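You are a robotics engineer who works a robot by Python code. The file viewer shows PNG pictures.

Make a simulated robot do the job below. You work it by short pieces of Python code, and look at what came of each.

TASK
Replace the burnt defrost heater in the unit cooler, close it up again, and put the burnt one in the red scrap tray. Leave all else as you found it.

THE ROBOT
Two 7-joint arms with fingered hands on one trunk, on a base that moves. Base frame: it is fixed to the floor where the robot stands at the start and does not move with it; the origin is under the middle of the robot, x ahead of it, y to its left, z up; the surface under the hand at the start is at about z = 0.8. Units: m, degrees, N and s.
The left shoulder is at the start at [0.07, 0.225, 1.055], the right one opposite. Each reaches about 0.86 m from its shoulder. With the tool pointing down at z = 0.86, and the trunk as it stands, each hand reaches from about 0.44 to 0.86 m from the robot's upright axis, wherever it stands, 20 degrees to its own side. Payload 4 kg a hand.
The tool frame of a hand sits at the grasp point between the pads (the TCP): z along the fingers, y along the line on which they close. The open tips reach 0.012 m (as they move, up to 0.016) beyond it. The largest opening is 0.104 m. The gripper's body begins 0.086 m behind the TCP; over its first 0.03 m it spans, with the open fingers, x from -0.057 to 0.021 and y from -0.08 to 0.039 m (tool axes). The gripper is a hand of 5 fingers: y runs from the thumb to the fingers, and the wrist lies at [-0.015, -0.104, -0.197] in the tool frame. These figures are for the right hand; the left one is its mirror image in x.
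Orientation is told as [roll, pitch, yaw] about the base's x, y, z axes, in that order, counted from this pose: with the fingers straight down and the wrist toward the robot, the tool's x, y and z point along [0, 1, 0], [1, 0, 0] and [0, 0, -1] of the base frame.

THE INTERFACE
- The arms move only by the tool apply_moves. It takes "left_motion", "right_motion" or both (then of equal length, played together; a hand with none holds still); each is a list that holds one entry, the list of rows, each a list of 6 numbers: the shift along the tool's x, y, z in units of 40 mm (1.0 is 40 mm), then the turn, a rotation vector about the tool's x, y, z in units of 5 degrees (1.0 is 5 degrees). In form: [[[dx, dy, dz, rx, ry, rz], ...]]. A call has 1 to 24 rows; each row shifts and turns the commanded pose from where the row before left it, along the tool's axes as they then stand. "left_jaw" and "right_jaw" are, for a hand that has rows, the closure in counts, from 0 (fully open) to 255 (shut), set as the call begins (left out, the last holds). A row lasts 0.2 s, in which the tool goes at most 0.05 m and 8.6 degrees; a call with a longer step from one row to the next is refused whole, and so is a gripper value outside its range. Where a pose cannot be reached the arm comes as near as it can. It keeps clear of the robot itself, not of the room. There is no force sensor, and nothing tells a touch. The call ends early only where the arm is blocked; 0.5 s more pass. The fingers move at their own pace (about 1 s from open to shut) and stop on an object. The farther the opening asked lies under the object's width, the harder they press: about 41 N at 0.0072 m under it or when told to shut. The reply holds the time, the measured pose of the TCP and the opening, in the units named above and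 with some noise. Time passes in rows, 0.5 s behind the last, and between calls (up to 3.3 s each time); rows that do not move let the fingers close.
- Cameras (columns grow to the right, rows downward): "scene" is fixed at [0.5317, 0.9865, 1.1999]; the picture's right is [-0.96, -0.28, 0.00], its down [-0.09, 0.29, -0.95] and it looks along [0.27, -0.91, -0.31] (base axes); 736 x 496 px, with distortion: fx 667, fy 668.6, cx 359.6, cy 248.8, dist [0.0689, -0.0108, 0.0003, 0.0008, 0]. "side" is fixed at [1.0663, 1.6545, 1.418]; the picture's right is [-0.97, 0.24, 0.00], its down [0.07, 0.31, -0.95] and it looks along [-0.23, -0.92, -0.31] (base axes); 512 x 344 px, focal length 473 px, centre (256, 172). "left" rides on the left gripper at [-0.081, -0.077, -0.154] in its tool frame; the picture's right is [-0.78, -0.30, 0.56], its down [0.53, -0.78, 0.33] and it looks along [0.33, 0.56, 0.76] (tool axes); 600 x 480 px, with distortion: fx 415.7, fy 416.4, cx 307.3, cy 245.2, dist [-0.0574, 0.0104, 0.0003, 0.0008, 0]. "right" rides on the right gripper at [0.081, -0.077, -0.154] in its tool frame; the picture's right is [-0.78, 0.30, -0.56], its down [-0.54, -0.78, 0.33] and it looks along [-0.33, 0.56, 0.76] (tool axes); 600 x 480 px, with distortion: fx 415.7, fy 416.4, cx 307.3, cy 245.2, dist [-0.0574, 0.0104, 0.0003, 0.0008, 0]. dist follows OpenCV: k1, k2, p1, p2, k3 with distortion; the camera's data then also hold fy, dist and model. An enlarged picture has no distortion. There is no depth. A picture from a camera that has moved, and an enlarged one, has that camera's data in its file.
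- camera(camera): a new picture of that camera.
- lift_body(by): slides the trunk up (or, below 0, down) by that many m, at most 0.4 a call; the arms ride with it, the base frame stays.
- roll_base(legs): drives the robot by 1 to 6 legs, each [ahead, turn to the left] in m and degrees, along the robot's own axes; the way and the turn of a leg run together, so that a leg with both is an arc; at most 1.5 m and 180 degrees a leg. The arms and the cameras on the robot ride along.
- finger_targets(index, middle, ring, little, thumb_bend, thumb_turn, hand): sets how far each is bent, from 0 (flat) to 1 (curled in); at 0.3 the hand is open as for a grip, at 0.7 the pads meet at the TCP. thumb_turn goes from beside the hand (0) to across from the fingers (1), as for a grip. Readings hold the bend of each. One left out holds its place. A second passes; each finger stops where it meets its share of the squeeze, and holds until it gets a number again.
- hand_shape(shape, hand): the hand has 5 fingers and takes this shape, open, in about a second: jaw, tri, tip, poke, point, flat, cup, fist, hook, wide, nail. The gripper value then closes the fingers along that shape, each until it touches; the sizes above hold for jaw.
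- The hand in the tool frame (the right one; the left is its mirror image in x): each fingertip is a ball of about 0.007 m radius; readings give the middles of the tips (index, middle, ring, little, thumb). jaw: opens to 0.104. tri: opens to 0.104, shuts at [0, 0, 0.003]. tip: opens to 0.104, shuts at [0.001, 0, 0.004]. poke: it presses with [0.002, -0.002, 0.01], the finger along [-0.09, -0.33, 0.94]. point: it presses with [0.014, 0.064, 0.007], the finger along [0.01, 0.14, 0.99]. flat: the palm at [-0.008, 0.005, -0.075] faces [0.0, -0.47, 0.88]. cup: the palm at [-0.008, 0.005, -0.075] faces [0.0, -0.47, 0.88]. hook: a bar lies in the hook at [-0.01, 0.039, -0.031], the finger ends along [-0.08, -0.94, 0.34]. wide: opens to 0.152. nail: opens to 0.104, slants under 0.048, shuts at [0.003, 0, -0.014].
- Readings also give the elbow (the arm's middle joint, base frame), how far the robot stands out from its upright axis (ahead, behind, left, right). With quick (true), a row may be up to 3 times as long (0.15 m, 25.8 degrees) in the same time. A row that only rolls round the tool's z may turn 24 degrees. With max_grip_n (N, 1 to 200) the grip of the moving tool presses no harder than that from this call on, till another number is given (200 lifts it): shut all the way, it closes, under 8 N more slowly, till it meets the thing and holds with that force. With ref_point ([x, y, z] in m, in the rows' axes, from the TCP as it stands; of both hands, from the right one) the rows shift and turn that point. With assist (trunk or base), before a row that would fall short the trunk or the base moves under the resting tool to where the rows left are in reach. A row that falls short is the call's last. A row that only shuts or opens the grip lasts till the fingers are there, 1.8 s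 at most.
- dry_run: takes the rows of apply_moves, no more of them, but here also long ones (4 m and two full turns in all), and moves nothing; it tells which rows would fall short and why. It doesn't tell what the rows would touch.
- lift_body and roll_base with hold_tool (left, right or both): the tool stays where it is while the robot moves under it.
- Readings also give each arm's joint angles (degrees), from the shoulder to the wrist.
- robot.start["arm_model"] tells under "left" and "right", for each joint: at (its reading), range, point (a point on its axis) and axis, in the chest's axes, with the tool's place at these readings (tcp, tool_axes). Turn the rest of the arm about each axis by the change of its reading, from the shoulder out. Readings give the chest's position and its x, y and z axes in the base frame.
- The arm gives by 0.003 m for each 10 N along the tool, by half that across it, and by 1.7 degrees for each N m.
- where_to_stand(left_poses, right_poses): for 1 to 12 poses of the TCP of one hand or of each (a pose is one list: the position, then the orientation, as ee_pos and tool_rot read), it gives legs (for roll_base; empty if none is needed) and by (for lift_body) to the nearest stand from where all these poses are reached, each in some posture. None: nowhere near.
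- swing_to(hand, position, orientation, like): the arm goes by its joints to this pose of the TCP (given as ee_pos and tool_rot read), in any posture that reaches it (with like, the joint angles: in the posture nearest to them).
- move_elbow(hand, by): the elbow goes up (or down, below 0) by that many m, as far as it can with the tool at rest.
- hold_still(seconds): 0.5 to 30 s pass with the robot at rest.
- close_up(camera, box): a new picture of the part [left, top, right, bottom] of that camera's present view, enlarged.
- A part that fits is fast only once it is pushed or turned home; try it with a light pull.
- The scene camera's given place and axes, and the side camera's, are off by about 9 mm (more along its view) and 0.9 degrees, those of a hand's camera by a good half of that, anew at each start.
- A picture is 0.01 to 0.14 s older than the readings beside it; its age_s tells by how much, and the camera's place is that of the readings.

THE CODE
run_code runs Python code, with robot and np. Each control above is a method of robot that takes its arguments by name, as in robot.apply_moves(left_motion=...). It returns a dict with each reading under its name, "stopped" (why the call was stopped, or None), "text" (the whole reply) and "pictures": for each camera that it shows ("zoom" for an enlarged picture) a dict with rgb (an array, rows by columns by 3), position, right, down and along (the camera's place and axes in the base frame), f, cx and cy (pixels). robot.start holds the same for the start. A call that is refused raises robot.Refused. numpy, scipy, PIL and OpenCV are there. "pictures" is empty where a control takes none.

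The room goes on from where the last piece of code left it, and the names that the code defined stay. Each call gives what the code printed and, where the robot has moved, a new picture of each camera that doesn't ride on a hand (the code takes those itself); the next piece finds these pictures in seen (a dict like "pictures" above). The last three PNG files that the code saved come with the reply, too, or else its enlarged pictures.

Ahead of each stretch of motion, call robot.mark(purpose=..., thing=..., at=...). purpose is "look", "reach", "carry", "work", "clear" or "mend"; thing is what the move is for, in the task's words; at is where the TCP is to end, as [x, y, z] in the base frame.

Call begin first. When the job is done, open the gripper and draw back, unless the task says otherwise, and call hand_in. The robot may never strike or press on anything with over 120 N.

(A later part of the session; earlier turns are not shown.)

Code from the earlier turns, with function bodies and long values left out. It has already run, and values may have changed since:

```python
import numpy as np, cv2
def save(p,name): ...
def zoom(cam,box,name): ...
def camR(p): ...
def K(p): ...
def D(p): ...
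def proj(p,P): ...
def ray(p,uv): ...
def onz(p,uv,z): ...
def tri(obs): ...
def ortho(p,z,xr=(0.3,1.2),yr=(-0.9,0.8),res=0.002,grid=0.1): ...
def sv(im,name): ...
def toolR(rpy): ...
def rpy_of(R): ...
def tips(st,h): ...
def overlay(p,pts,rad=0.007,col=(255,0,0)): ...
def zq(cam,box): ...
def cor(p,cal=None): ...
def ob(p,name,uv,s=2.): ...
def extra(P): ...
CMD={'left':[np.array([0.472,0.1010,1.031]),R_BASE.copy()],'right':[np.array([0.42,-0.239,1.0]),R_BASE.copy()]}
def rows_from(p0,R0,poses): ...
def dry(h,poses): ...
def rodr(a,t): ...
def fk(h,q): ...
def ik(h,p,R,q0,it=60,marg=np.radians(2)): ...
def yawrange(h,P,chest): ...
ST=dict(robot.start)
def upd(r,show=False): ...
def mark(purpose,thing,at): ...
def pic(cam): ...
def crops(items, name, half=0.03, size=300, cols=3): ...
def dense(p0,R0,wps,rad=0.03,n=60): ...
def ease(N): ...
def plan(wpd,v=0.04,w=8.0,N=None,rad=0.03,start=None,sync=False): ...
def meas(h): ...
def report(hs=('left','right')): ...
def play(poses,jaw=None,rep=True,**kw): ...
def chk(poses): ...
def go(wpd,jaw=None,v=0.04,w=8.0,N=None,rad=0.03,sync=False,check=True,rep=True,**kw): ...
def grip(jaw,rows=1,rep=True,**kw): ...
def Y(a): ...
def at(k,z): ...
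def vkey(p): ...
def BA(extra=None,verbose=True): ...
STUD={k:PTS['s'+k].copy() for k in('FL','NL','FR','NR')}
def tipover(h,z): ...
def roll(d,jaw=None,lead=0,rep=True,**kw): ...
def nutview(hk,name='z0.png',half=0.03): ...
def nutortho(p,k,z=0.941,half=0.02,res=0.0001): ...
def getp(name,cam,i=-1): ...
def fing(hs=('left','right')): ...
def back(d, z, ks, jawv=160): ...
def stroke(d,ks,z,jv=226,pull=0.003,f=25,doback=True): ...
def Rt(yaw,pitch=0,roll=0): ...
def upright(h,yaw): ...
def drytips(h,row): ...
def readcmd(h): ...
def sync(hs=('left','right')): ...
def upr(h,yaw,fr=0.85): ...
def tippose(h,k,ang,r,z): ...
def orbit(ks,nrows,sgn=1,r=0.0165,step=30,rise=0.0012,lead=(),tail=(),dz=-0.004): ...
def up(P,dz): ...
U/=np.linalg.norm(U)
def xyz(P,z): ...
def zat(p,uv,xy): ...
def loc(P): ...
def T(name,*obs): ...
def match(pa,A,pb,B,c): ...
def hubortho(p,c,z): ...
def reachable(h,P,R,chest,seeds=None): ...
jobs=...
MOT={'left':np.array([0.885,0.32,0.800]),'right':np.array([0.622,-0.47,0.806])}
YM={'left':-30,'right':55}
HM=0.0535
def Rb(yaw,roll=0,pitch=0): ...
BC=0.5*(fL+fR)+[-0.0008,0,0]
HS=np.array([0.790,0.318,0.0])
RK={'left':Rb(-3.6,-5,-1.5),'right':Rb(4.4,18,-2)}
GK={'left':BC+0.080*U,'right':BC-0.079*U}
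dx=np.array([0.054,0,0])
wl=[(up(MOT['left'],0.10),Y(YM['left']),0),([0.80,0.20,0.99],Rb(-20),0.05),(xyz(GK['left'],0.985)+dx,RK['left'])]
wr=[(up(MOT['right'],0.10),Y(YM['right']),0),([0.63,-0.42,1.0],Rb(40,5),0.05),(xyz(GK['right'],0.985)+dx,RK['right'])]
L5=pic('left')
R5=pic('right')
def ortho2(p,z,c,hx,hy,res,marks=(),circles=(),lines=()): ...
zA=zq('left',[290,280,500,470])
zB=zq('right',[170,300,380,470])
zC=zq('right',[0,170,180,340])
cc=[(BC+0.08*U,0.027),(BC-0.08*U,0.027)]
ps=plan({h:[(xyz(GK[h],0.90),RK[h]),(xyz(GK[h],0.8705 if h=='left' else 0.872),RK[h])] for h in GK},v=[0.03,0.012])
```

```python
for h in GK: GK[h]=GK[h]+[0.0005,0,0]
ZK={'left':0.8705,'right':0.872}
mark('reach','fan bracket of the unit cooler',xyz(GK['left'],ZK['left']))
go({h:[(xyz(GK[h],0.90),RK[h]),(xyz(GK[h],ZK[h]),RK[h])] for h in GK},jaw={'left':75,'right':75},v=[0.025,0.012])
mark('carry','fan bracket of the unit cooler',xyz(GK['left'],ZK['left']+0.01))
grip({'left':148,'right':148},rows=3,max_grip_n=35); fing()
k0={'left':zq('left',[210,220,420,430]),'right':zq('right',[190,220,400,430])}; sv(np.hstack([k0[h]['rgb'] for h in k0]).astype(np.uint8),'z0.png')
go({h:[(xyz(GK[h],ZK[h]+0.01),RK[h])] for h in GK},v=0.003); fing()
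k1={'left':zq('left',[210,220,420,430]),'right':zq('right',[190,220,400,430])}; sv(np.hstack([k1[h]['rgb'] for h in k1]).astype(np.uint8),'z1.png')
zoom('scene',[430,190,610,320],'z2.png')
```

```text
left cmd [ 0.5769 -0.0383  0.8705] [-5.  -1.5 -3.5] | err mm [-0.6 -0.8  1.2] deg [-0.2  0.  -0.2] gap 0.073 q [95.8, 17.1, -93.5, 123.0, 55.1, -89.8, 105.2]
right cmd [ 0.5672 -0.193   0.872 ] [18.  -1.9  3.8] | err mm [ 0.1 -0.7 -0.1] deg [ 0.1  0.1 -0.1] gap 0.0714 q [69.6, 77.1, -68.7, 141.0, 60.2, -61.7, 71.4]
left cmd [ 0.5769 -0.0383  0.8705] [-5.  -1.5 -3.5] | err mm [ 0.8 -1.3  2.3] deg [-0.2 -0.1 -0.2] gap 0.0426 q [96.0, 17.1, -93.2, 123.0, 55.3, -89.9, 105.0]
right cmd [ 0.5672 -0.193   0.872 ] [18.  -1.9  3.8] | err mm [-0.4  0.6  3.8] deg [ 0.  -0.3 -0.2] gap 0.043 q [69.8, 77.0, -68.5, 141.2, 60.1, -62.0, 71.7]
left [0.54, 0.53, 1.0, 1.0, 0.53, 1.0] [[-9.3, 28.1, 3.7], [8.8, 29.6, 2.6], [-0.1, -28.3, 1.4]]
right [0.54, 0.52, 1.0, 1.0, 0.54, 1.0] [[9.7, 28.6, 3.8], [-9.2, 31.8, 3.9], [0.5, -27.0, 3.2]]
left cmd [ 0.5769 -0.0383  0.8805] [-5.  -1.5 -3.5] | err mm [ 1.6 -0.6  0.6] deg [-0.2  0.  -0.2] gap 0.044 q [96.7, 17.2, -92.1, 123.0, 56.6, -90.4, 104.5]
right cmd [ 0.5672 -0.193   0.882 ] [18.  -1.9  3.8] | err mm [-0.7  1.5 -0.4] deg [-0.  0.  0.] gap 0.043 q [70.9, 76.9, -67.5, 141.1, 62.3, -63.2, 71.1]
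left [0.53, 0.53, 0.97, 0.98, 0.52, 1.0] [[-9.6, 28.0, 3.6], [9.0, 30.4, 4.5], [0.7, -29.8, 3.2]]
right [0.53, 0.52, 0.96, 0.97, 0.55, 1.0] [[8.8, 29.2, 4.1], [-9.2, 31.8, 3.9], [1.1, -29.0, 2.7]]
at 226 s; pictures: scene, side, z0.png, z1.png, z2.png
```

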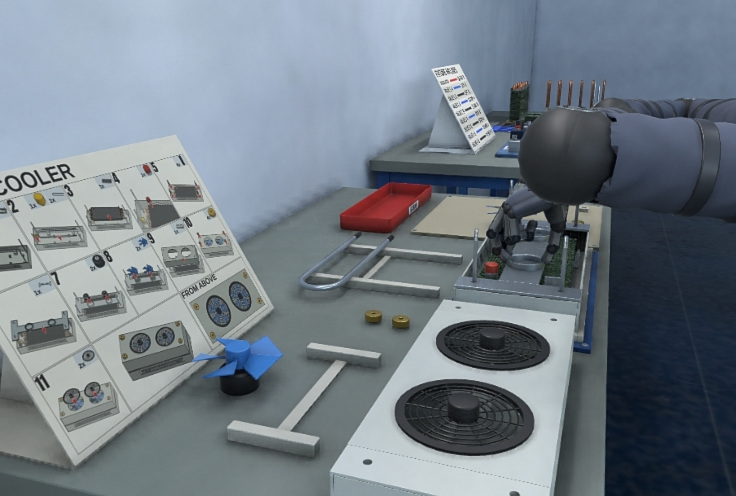

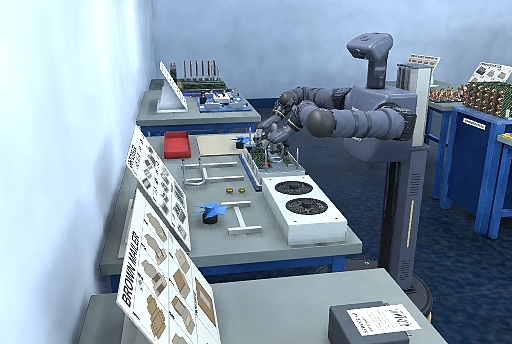

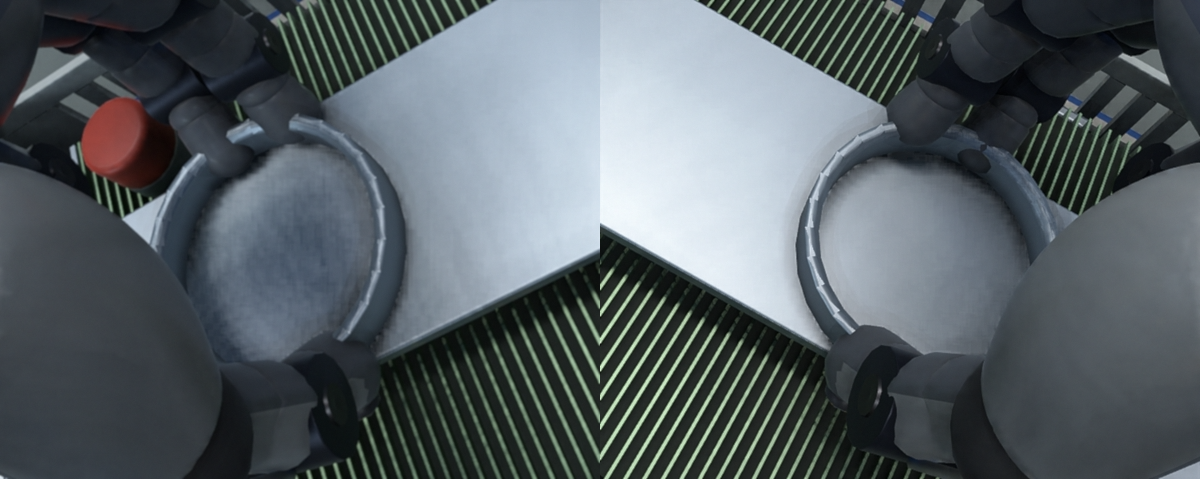

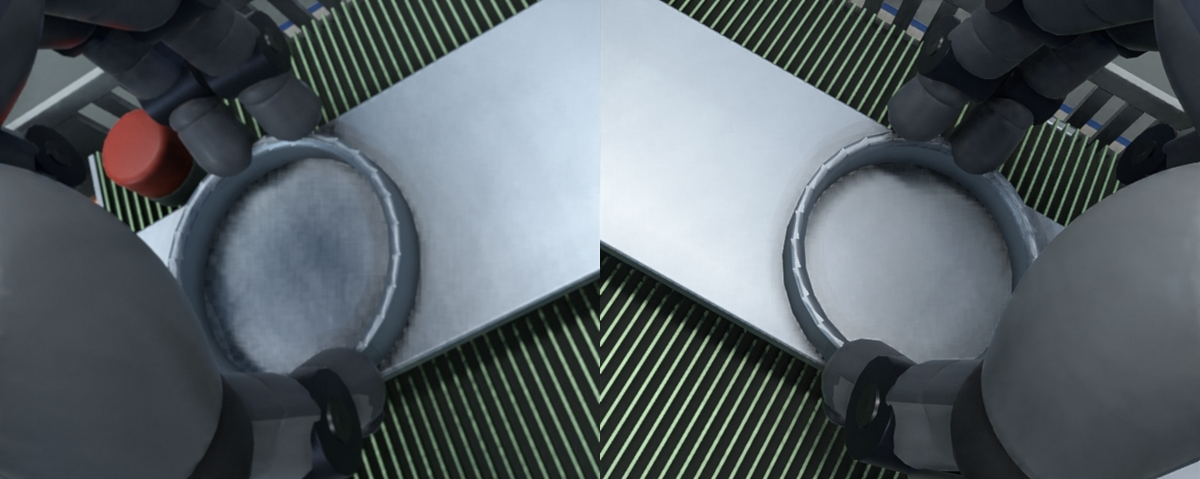

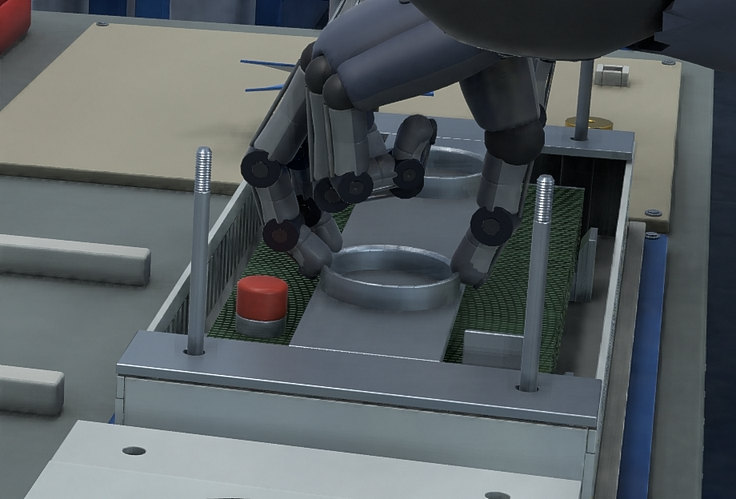

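```python
ZK={'left':0.8665,'right':0.8685}
mark('mend','fan bracket of the unit cooler',xyz(GK['left'],ZK['left']))
play({h:[tuple(CMD[h]),(xyz(GK[h],ZK[h]+0.008),RK[h]),(xyz(GK[h],ZK[h]+0.002),RK[h]),(xyz(GK[h],ZK[h]),RK[h])] for h in GK},{'left':92,'right':92})
grip({'left':130,'right':130},rows=3,max_grip_n=14); fing()
k0={'left':zq('left',[210,220,420,430]),'right':zq('right',[190,220,400,430])}; sv(np.hstack([k0[h]['rgb'] for h in k0]).astype(np.uint8),'z0.png')
mark('carry','fan bracket of the unit cooler',xyz(GK['left'],ZK['left']+0.005))
go({h:[(xyz(GK[h],ZK[h]+0.005),RK[h])] for h in GK},v=0.003); fing()
k1={'left':zq('left',[210,220,420,430]),'right':zq('right',[190,220,400,430])}; sv(np.hstack([k1[h]['rgb'] for h in k1]).astype(np.uint8),'z1.png')
zoom('scene',[430,190,610,320],'z2.png')
```

```text
left cmd [ 0.5769 -0.0383  0.8665] [-5.  -1.5 -3.5] | err mm [-0.7 -1.3  0.6] deg [-0.2 -0.1 -0.2] gap 0.0662 q [95.2, 17.0, -93.5, 123.1, 54.4, -90.0, 105.3]
right cmd [ 0.5672 -0.193   0.8685] [18.  -1.9  3.8] | err mm [-0.5 -0.5 -0.6] deg [-0.  0.  0.] gap 0.0674 q [68.8, 77.2, -68.7, 141.1, 59.4, -61.4, 71.6]
left cmd [ 0.5769 -0.0383  0.8665] [-5.  -1.5 -3.5] | err mm [-0.7 -1.3  0.8] deg [-0.1  0.  -0.2] gap 0.0521 q [95.2, 17.0, -93.5, 123.1, 54.5, -90.0, 105.3]
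right cmd [ 0.5672 -0.193   0.8685] [18.  -1.9  3.8] | err mm [-0.9 -0.1  0.2] deg [ 0.  -0.3 -0.2] gap 0.0517 q [68.8, 77.3, -68.6, 141.2, 59.2, -61.3, 71.7]
left [0.5, 0.5, 1.0, 1.0, 0.5, 1.0] [[-8.7, 32.9, 4.3], [9.4, 33.5, 3.5], [-0.1, -34.3, 3.1]]
right [0.5, 0.5, 1.0, 1.0, 0.49, 1.0] [[7.9, 33.0, 3.7], [-8.6, 33.0, 3.6], [-0.3, -35.6, 3.8]]
left cmd [ 0.5769 -0.0383  0.8715] [-5.  -1.5 -3.5] | err mm [ 0.8 -1.5 -0.2] deg [-0.1  0.  -0.2] gap 0.0518 q [95.6, 17.0, -93.0, 123.1, 55.2, -90.3, 105.0]
right cmd [ 0.5672 -0.193   0.8735] [18.  -1.9  3.8] | err mm [ 0.4  0.  -0.9] deg [-0.   0.  -0.2] gap 0.0508 q [69.3, 77.0, -68.2, 141.1, 60.1, -62.0, 71.6]
left [0.5, 0.5, 1.0, 1.0, 0.5, 1.0] [[-8.7, 32.9, 4.3], [9.4, 33.5, 3.5], [-0.1, -34.3, 3.1]]
right [0.5, 0.51, 1.0, 1.0, 0.51, 1.0] [[8.6, 31.8, 3.9], [-8.7, 32.0, 4.7], [-0.3, -35.6, 3.8]]
at 231 s; pictures: scene, side, z0.png, z1.png, z2.png
```

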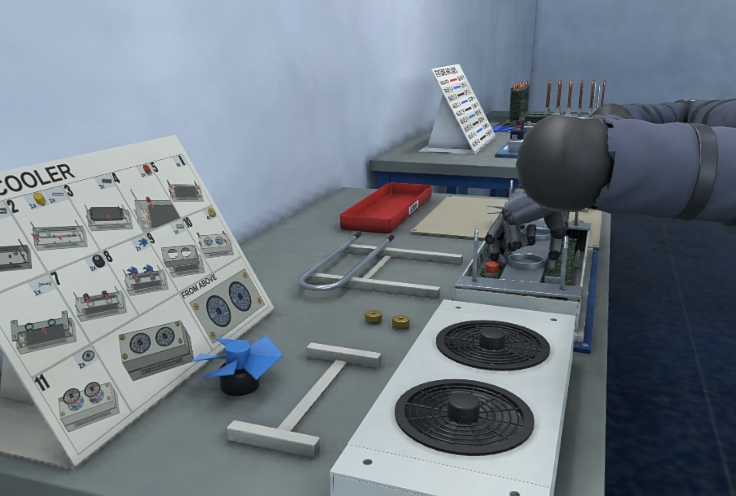

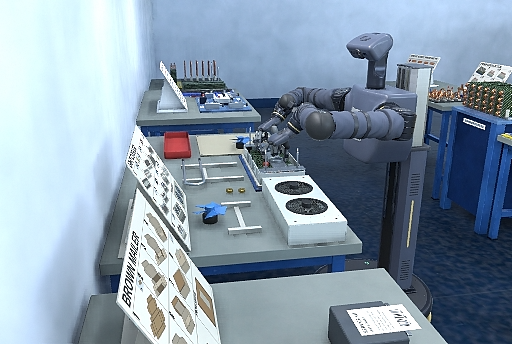

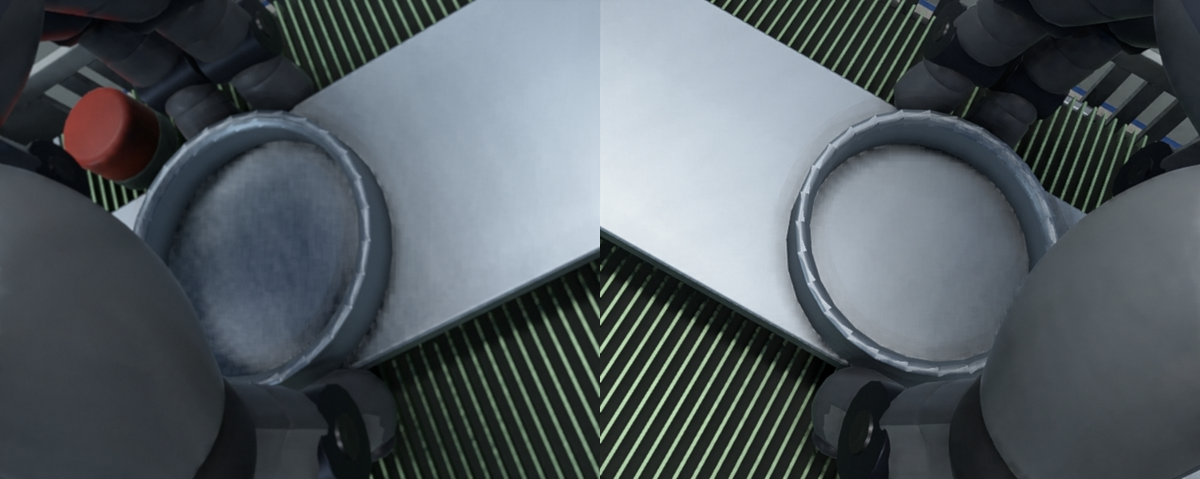

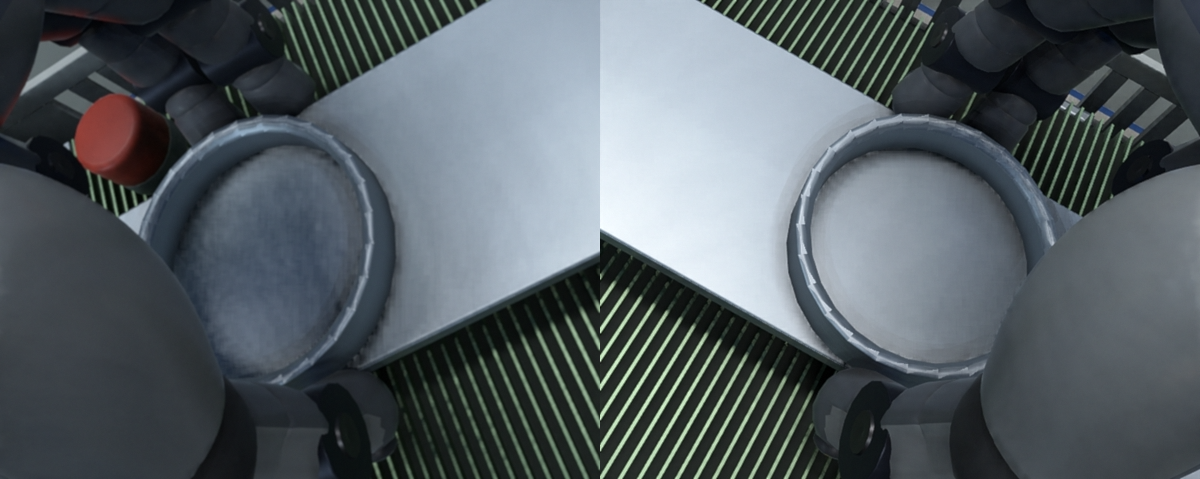

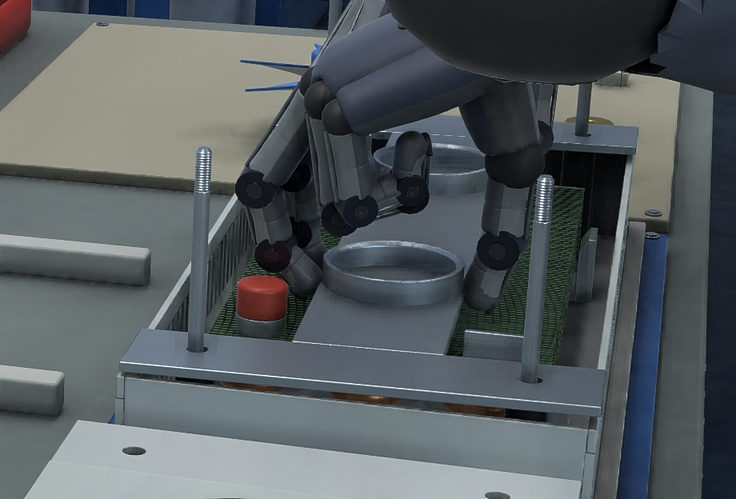

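```python
def kview(name):
    k={'left':zq('left',[210,220,420,430]),'right':zq('right',[190,220,400,430])}; sv(np.hstack([k[h]['rgb'] for h in k]).astype(np.uint8),name); return k
mark('carry','fan bracket of the unit cooler',xyz(GK['left'],ZK['left']+0.10))
go({h:[(xyz(GK[h],ZK[h]+0.035),RK[h])] for h in GK},v=0.008); fing()
k2=kview('z1.png'); zoom('scene',[430,170,610,300],'z2.png')
```

```text
left cmd [ 0.5769 -0.0383  0.9015] [-5.  -1.5 -3.5] | err mm [-0.4 -1.3  1.6] deg [-0.1 -0.1 -0.1] gap 0.0503 q [98.8, 17.3, -89.8, 122.6, 59.8, -91.2, 103.3]
right cmd [ 0.5672 -0.193   0.9035] [18.  -1.9  3.8] | err mm [-0.8  0.1 -1. ] deg [-0.  -0.1 -0.1] gap 0.0503 q [73.1, 76.5, -64.9, 140.8, 66.7, -65.7, 70.0]
left [0.51, 0.51, 0.95, 0.96, 0.5, 1.0] [[-8.4, 31.7, 5.0], [9.6, 32.6, 4.3], [0.1, -33.5, 3.4]]
right [0.5, 0.51, 0.95, 0.96, 0.5, 1.0] [[8.6, 31.8, 3.9], [-8.7, 32.0, 4.7], [-0.6, -32.1, 3.4]]
at 233 s; pictures: scene, side, z1.png, z2.png
```

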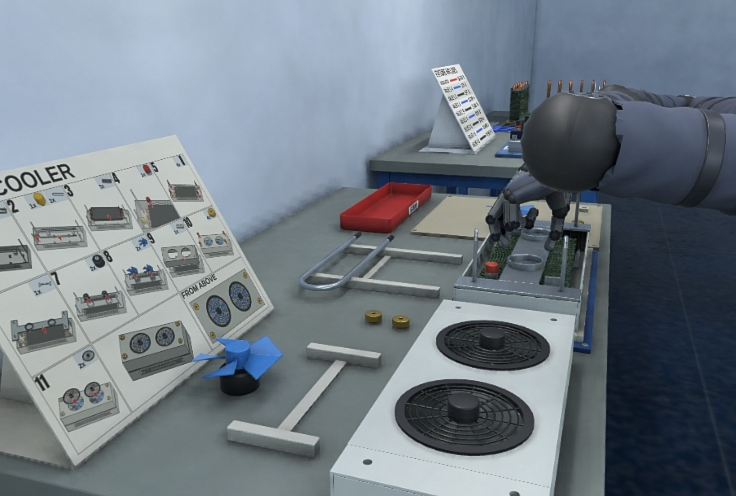

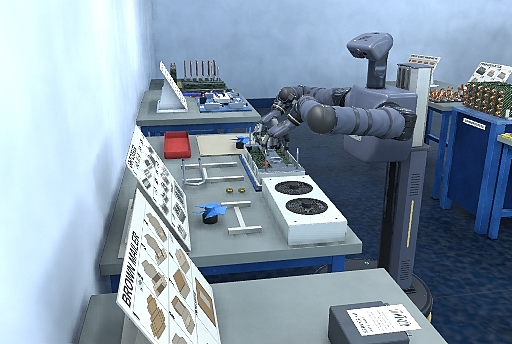

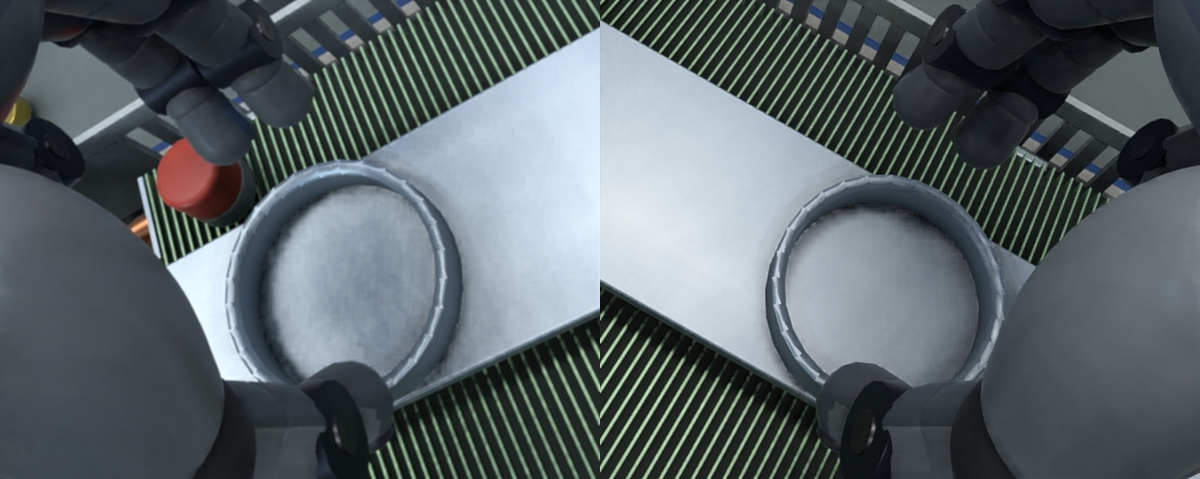

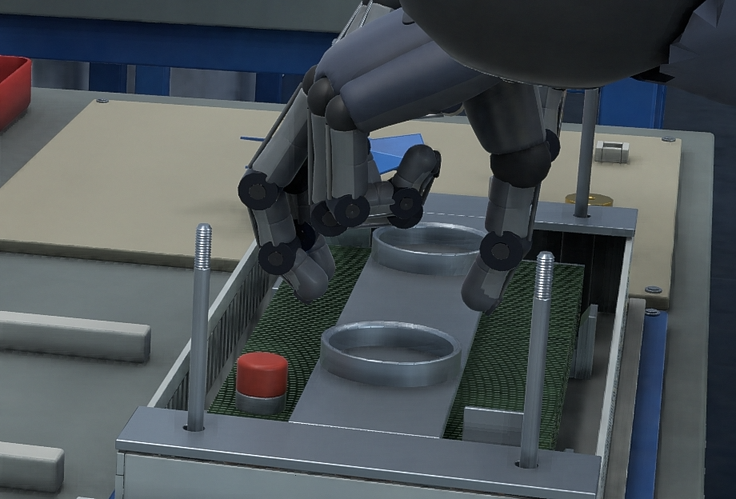

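```python
mark('mend','fan bracket of the unit cooler',xyz(GK['left'],0.862))
upd(robot.hand_shape(shape='tip',hand='left')); upd(robot.hand_shape(shape='tip',hand='right'))
ZK={'left':0.8625,'right':0.8625}
go({h:[(xyz(GK[h],0.885),RK[h]),(xyz(GK[h],ZK[h]),RK[h])] for h in GK},jaw={'left':92,'right':92},v=[0.008,0.008])
def tipsz():
    for h in ('left','right'):
        P=np.array(ST[h+'_ee_pos'])+np.array(ST[h+'_fingertips'])@toolR(ST[h+'_tool_rot']).T; print(h,[loc(P[i]).tolist() for i in (0,4)],np.round(np.array(ST[h+'_fingertips'])[[0,1,4]]*1000,1).tolist())
tipsz(); kview('z1.png'); zoom('scene',[470,215,590,300],'z2.png')
```

```text
left cmd [ 0.5769 -0.0383  0.8625] [-5.  -1.5 -3.5] | err mm [-0.5  0.4  3.8] deg [-0.3  0.1 -0.3] gap 0.0645 q [94.5, 17.2, -94.6, 123.2, 53.4, -89.2, 105.7]
right cmd [ 0.5672 -0.193   0.8625] [18.  -1.9  3.8] | err mm [ 0.3 -0.2  2.7] deg [-0.1  0.1  0. ] gap 0.0666 q [66.6, 76.9, -68.6, 140.5, 57.7, -60.4, 71.5]
left [[0.0399, 0.0756, 0.8638], [-0.0408, 0.0759, 0.8623]] [[-0.1, 40.9, 3.5], [8.6, -3.3, -46.8], [-0.1, -39.8, 3.1]]
right [[0.0389, -0.0738, 0.8624], [-0.0413, -0.0826, 0.8613]] [[-0.7, 39.4, 4.0], [-8.5, -3.7, -47.3], [1.2, -41.3, 3.1]]
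at 236 s; pictures: scene, side, z1.png, z2.png
```

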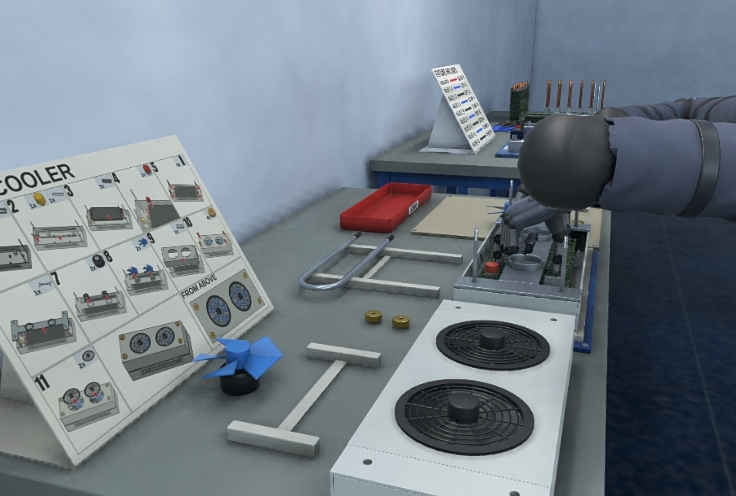

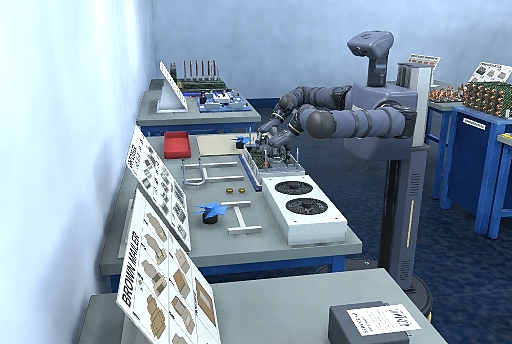

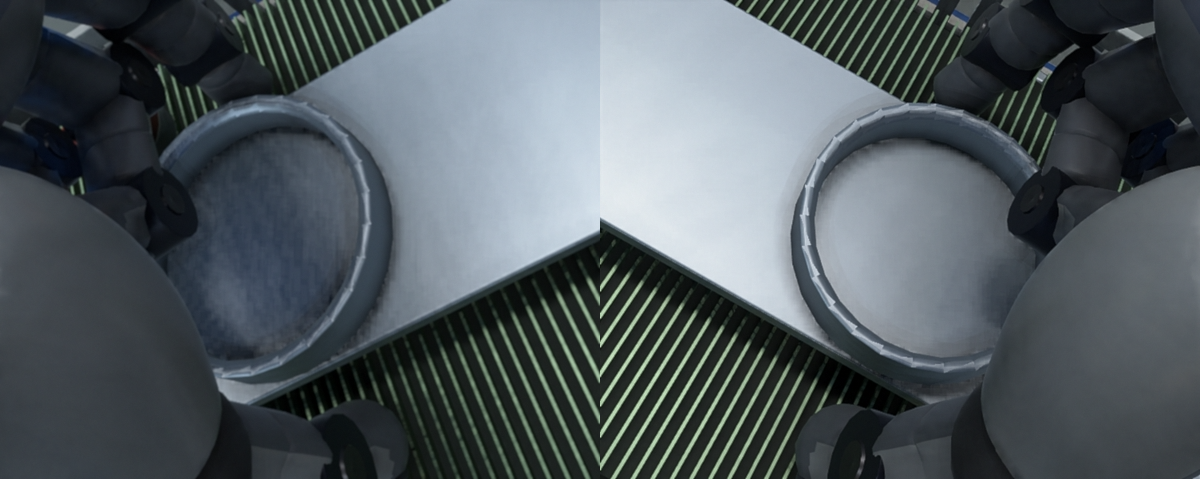

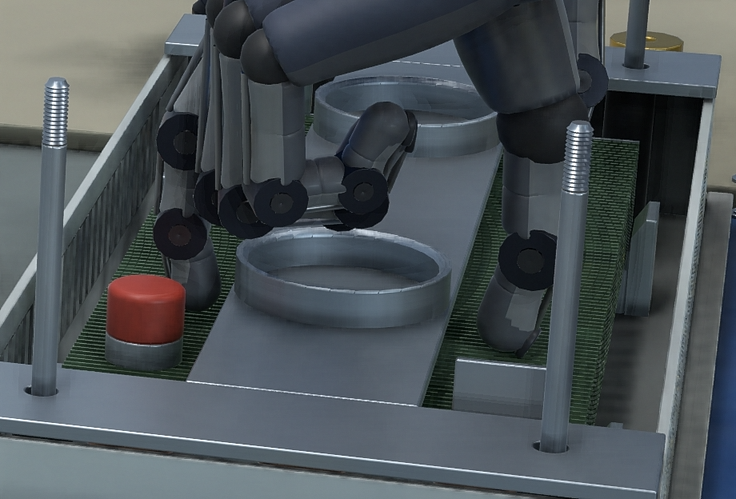

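```python
mark('work','fan bracket of the unit cooler',xyz(GK['left'],0.879))
play({'left':[tuple(CMD['left'])]*2+[(xyz(GK['left'],z),RK['left']) for z in (0.866,0.870,0.874,0.877,0.879)]},{'left':140},max_grip_n=24)
tipsz(); kview('z1.png'); zoom('scene',[440,200,600,310],'z2.png')
```

```text
left cmd [ 0.5769 -0.0383  0.879 ] [-5.  -1.5 -3.5] | err mm [-0.1 -1.7  2.2] deg [-0.1  0.  -0.2] gap 0.0486 q [95.8, 17.2, -92.8, 123.1, 55.5, -90.3, 104.8]
left [[0.0319, 0.0743, 0.8786], [-0.0335, 0.0746, 0.8773]] [[0.6, 32.4, 3.4], [8.8, -3.3, -57.7], [0.7, -33.0, 3.0]]
right [[0.0389, -0.075, 0.8634], [-0.042, -0.0828, 0.8627]] [[-0.7, 39.4, 4.0], [-8.5, -3.7, -47.3], [2.3, -41.8, 3.2]]
at 239 s; pictures: scene, side, z1.png, z2.png
```

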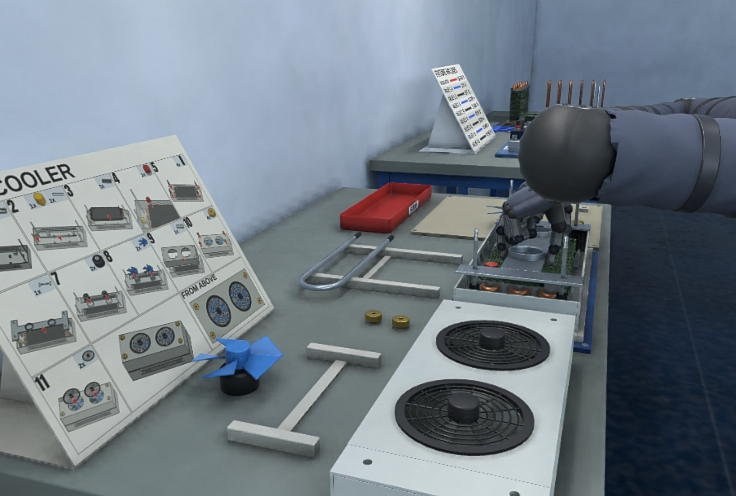

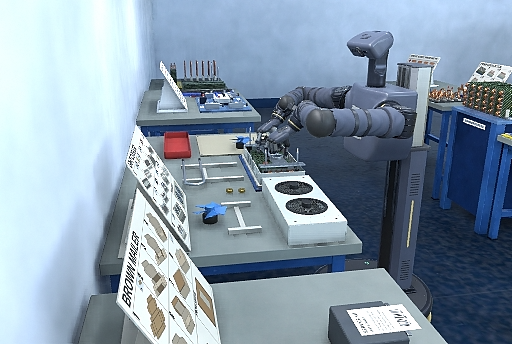

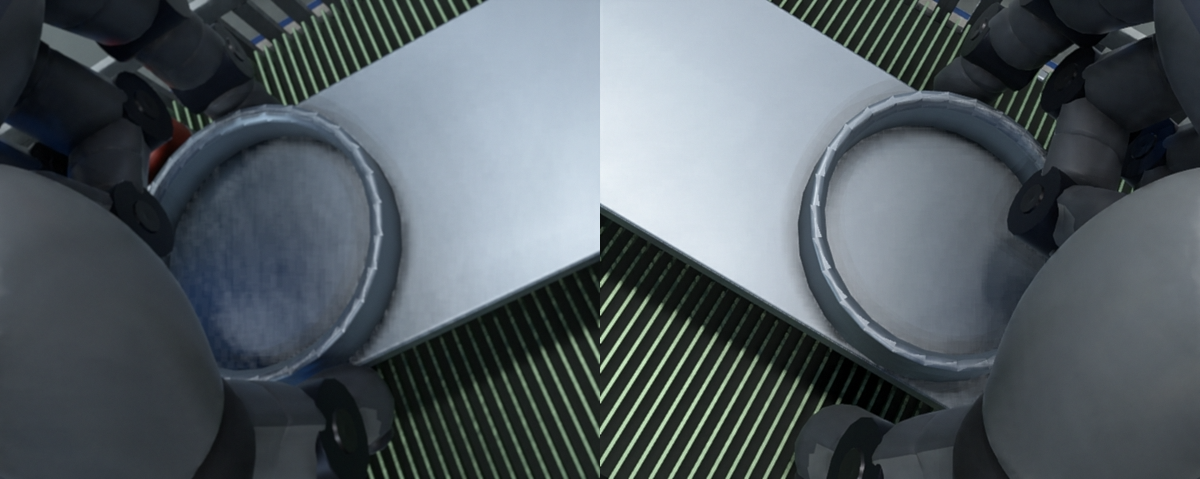

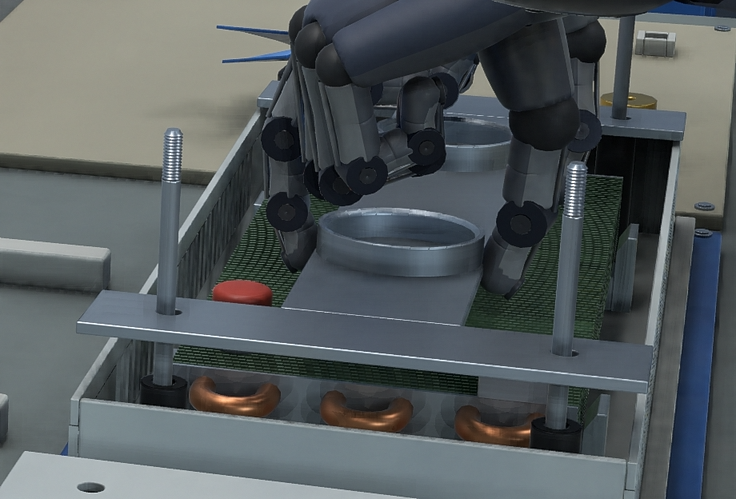

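```python
play({'right':[tuple(CMD['right'])]*2+[(xyz(GK['right'],z),RK['right']) for z in (0.866,0.870,0.873)]},{'right':143},max_grip_n=24)
tipsz(); kview('z1.png'); sF=zq('scene',[440,200,600,310]); save(sF,'z2.png'); zoom('side',[235,125,320,182],'z0.png')
```

```text
right cmd [ 0.5672 -0.193   0.873 ] [18.  -1.9  3.8] | err mm [-0.3  1.5 -1.9] deg [-0.1  0.1 -0.3] gap 0.045 q [67.3, 76.7, -67.9, 141.0, 58.5, -61.6, 72.0]
left [[0.0324, 0.0743, 0.8785], [-0.034, 0.074, 0.8777]] [[0.6, 32.4, 3.4], [8.8, -3.3, -57.7], [-0.2, -34.0, 2.4]]
right [[0.028, -0.0726, 0.868], [-0.0338, -0.0798, 0.8682]] [[0.2, 29.2, 4.3], [-8.5, -3.6, -52.3], [1.4, -32.9, 2.4]]
at 243 s; pictures: scene, side, z1.png, z2.png, z0.png
```

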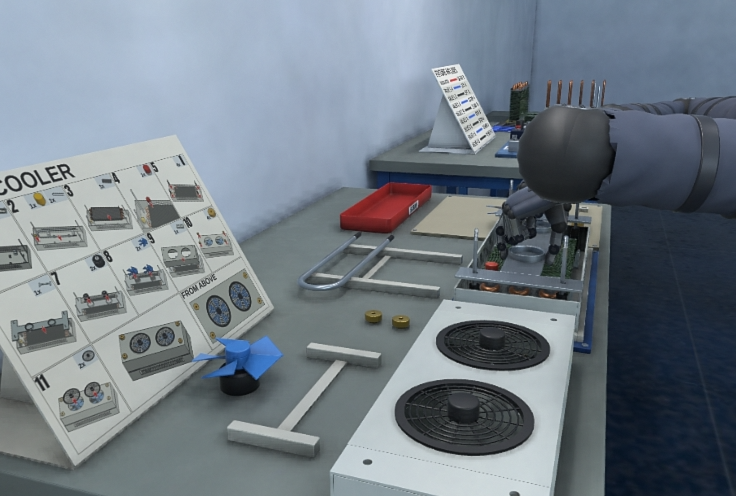

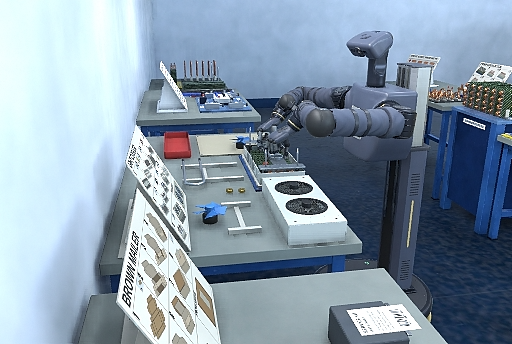

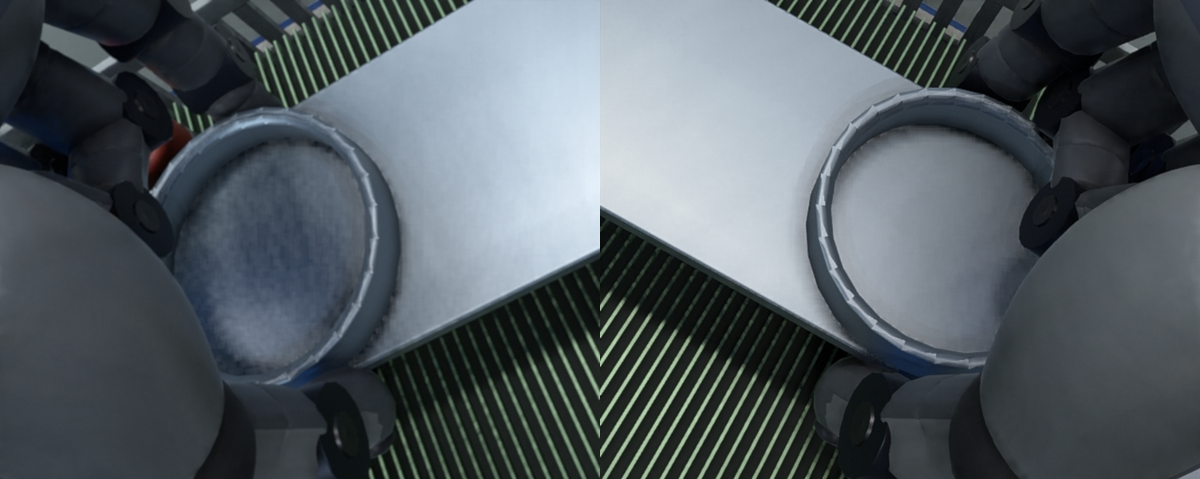

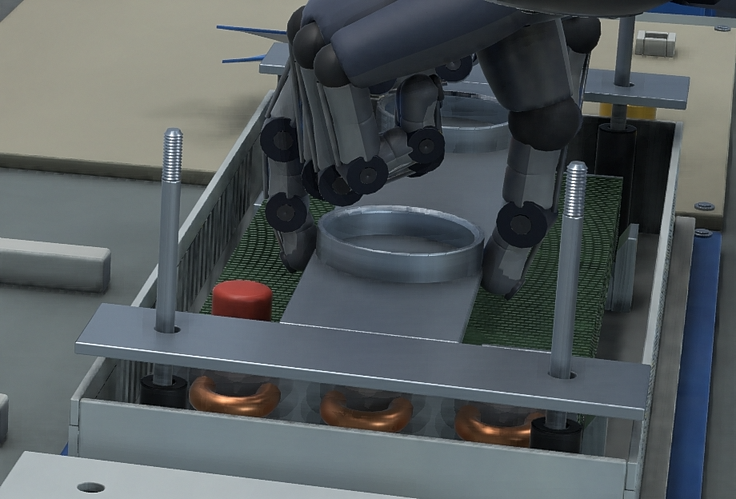

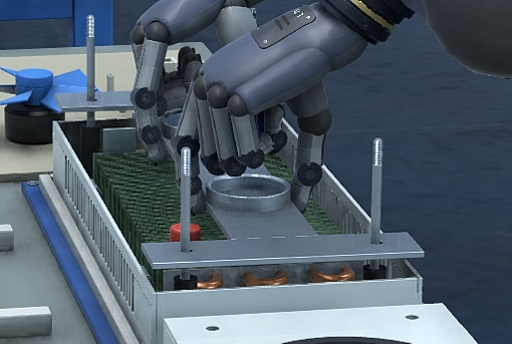

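```python
play({'left':[(xyz(GK['left'],z),RK['left']) for z in (0.876,0.873,0.871)]},rep=False)
play({'left':[(xyz(GK['left'],z),RK['left']) for z in (0.871,0.867,0.8642)]},{'left':100},rep=False)
mark('carry','fan bracket of the unit cooler',xyz(GK['left'],0.885))
play({'left':[(xyz(GK['left'],z),RK['left']) for z in (0.8642,0.8642,0.868,0.873,0.879,0.883)],'right':[(xyz(GK['right'],z),RK['right']) for z in (0.873,0.873,0.874,0.877,0.881,0.883)]},{'left':143},max_grip_n=24)
tipsz(); kview('z1.png'); sF=zq('scene',[440,190,600,300]); save(sF,'z2.png'); zoom('side',[235,125,320,182],'z0.png')
```

```text
left cmd [ 0.5769 -0.0383  0.883 ] [-5.  -1.5 -3.5] | err mm [-0.9 -1.  -0.4] deg [ 0.   0.2 -0.1] gap 0.0423 q [95.7, 17.0, -92.0, 122.9, 56.0, -90.9, 104.3]
right cmd [ 0.5672 -0.193   0.883 ] [18.  -1.9  3.8] | err mm [ 1.  -0.4 -0.4] deg [-0.1 -0.  -0.2] gap 0.0481 q [68.6, 77.0, -66.7, 141.0, 60.9, -62.4, 71.0]
left [[0.0268, 0.0748, 0.8798], [-0.0315, 0.0745, 0.8792]] [[0.4, 28.1, 3.4], [8.6, -4.0, -52.5], [0.0, -30.2, 2.7]]
right [[0.0307, -0.0743, 0.8796], [-0.0309, -0.0831, 0.8793]] [[0.1, 30.5, 4.3], [-9.5, -3.8, -46.8], [-0.3, -31.7, 2.3]]
at 248 s; pictures: scene, side, z1.png, z2.png, z0.png
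```

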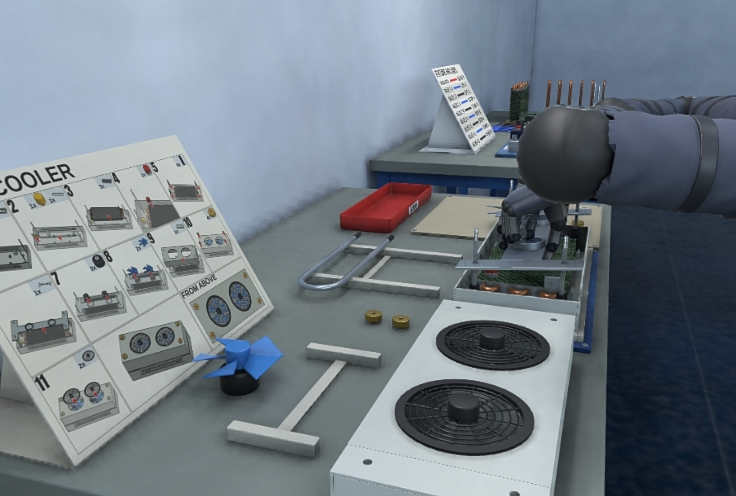

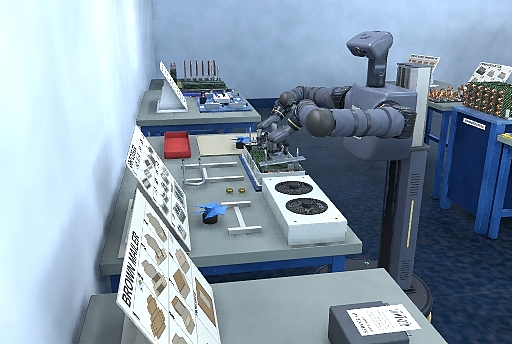

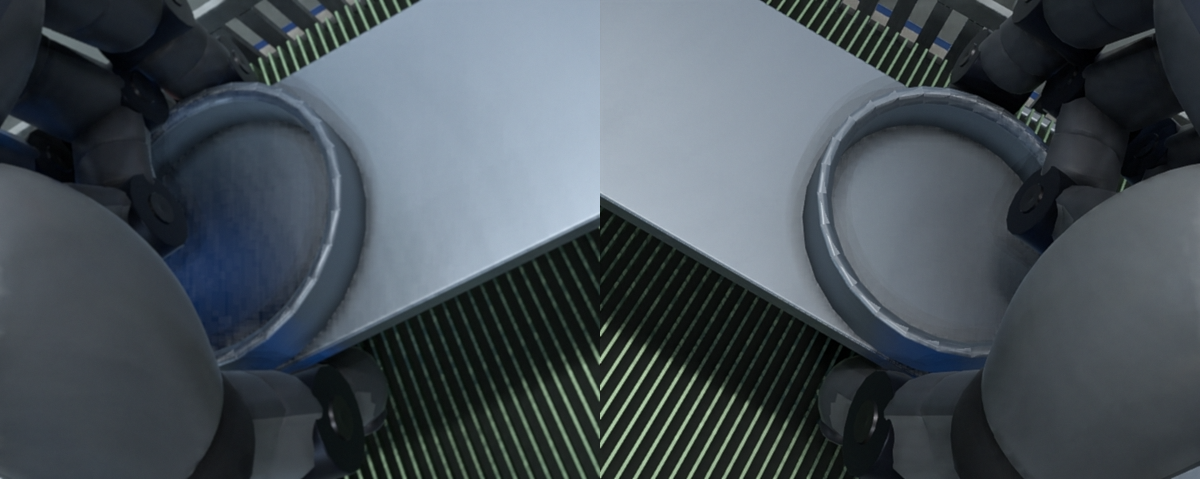

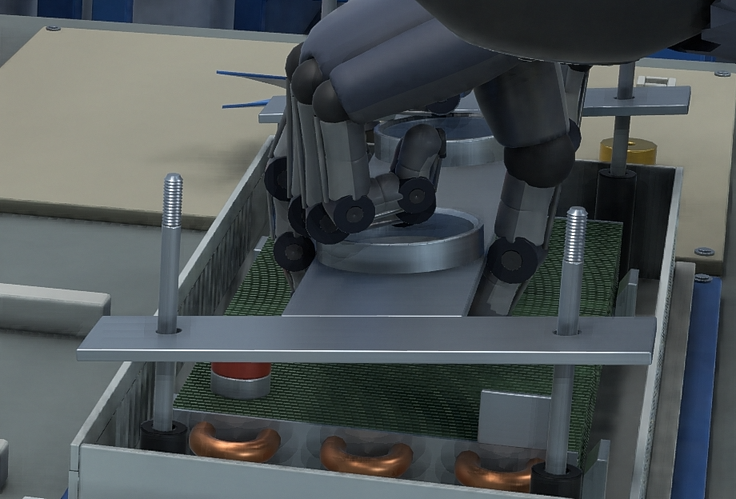

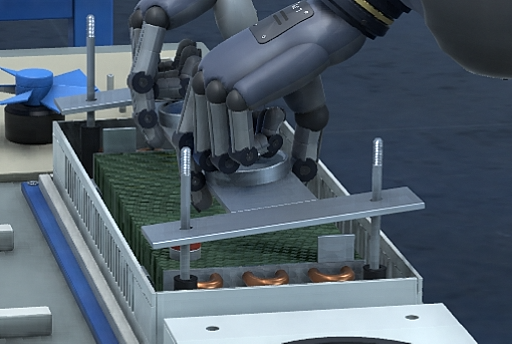

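```python
q=cor(sF)
for k,uv in (('FL',(168,331)),('NL',(569,333)),('NR',(623,98))): print(k,zat(q,uv,STUD[k]))
```

```text
FL (np.float64(0.8933503809999364), array([-0.001 , -0.0001]))
NL (np.float64(0.9057642542228983), array([-0.0014,  0.    ]))
NR (np.float64(0.8929519621721498), array([ 0.0004, -0.    ]))
at 248 s; pictures: none, as the robot has not moved
```

```python
ZU={'left':0.962,'right':0.967}
mark('carry','fan bracket of the unit cooler',xyz(GK['left'],ZU['left']))
go({h:[(xyz(GK[h],ZU[h]),RK[h])] for h in GK},v=0.011)
tipsz(); kview('z1.png'); sF=zq('scene',[440,150,610,280]); save(sF,'z2.png'); zoom('side',[230,112,320,175],'z0.png')
```

```text
left cmd [ 0.5769 -0.0383  0.962 ] [-5.  -1.5 -3.5] | err mm [-0.1  0.7  0.5] deg [ 0.   0.1 -0.1] gap 0.044 q [103.1, 17.4, -83.4, 120.5, 67.3, -94.5, 99.5]
right cmd [ 0.5672 -0.193   0.967 ] [18.  -1.9  3.8] | err mm [ 0.9 -0.4 -0.3] deg [-0.1 -0.  -0.2] gap 0.0455 q [79.5, 74.1, -57.7, 138.3, 77.8, -73.9, 67.7]
left [[0.0287, 0.0769, 0.9591], [-0.0323, 0.0763, 0.9587]] [[0.8, 29.3, 4.1], [9.6, -3.3, -48.9], [0.1, -31.7, 3.0]]
right [[0.0299, -0.0748, 0.9634], [-0.0297, -0.0821, 0.963]] [[-0.3, 29.7, 4.4], [-9.5, -3.8, -46.8], [0.4, -30.3, 3.0]]
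at 251 s; pictures: scene, side, z1.png, z2.png, z0.png
```

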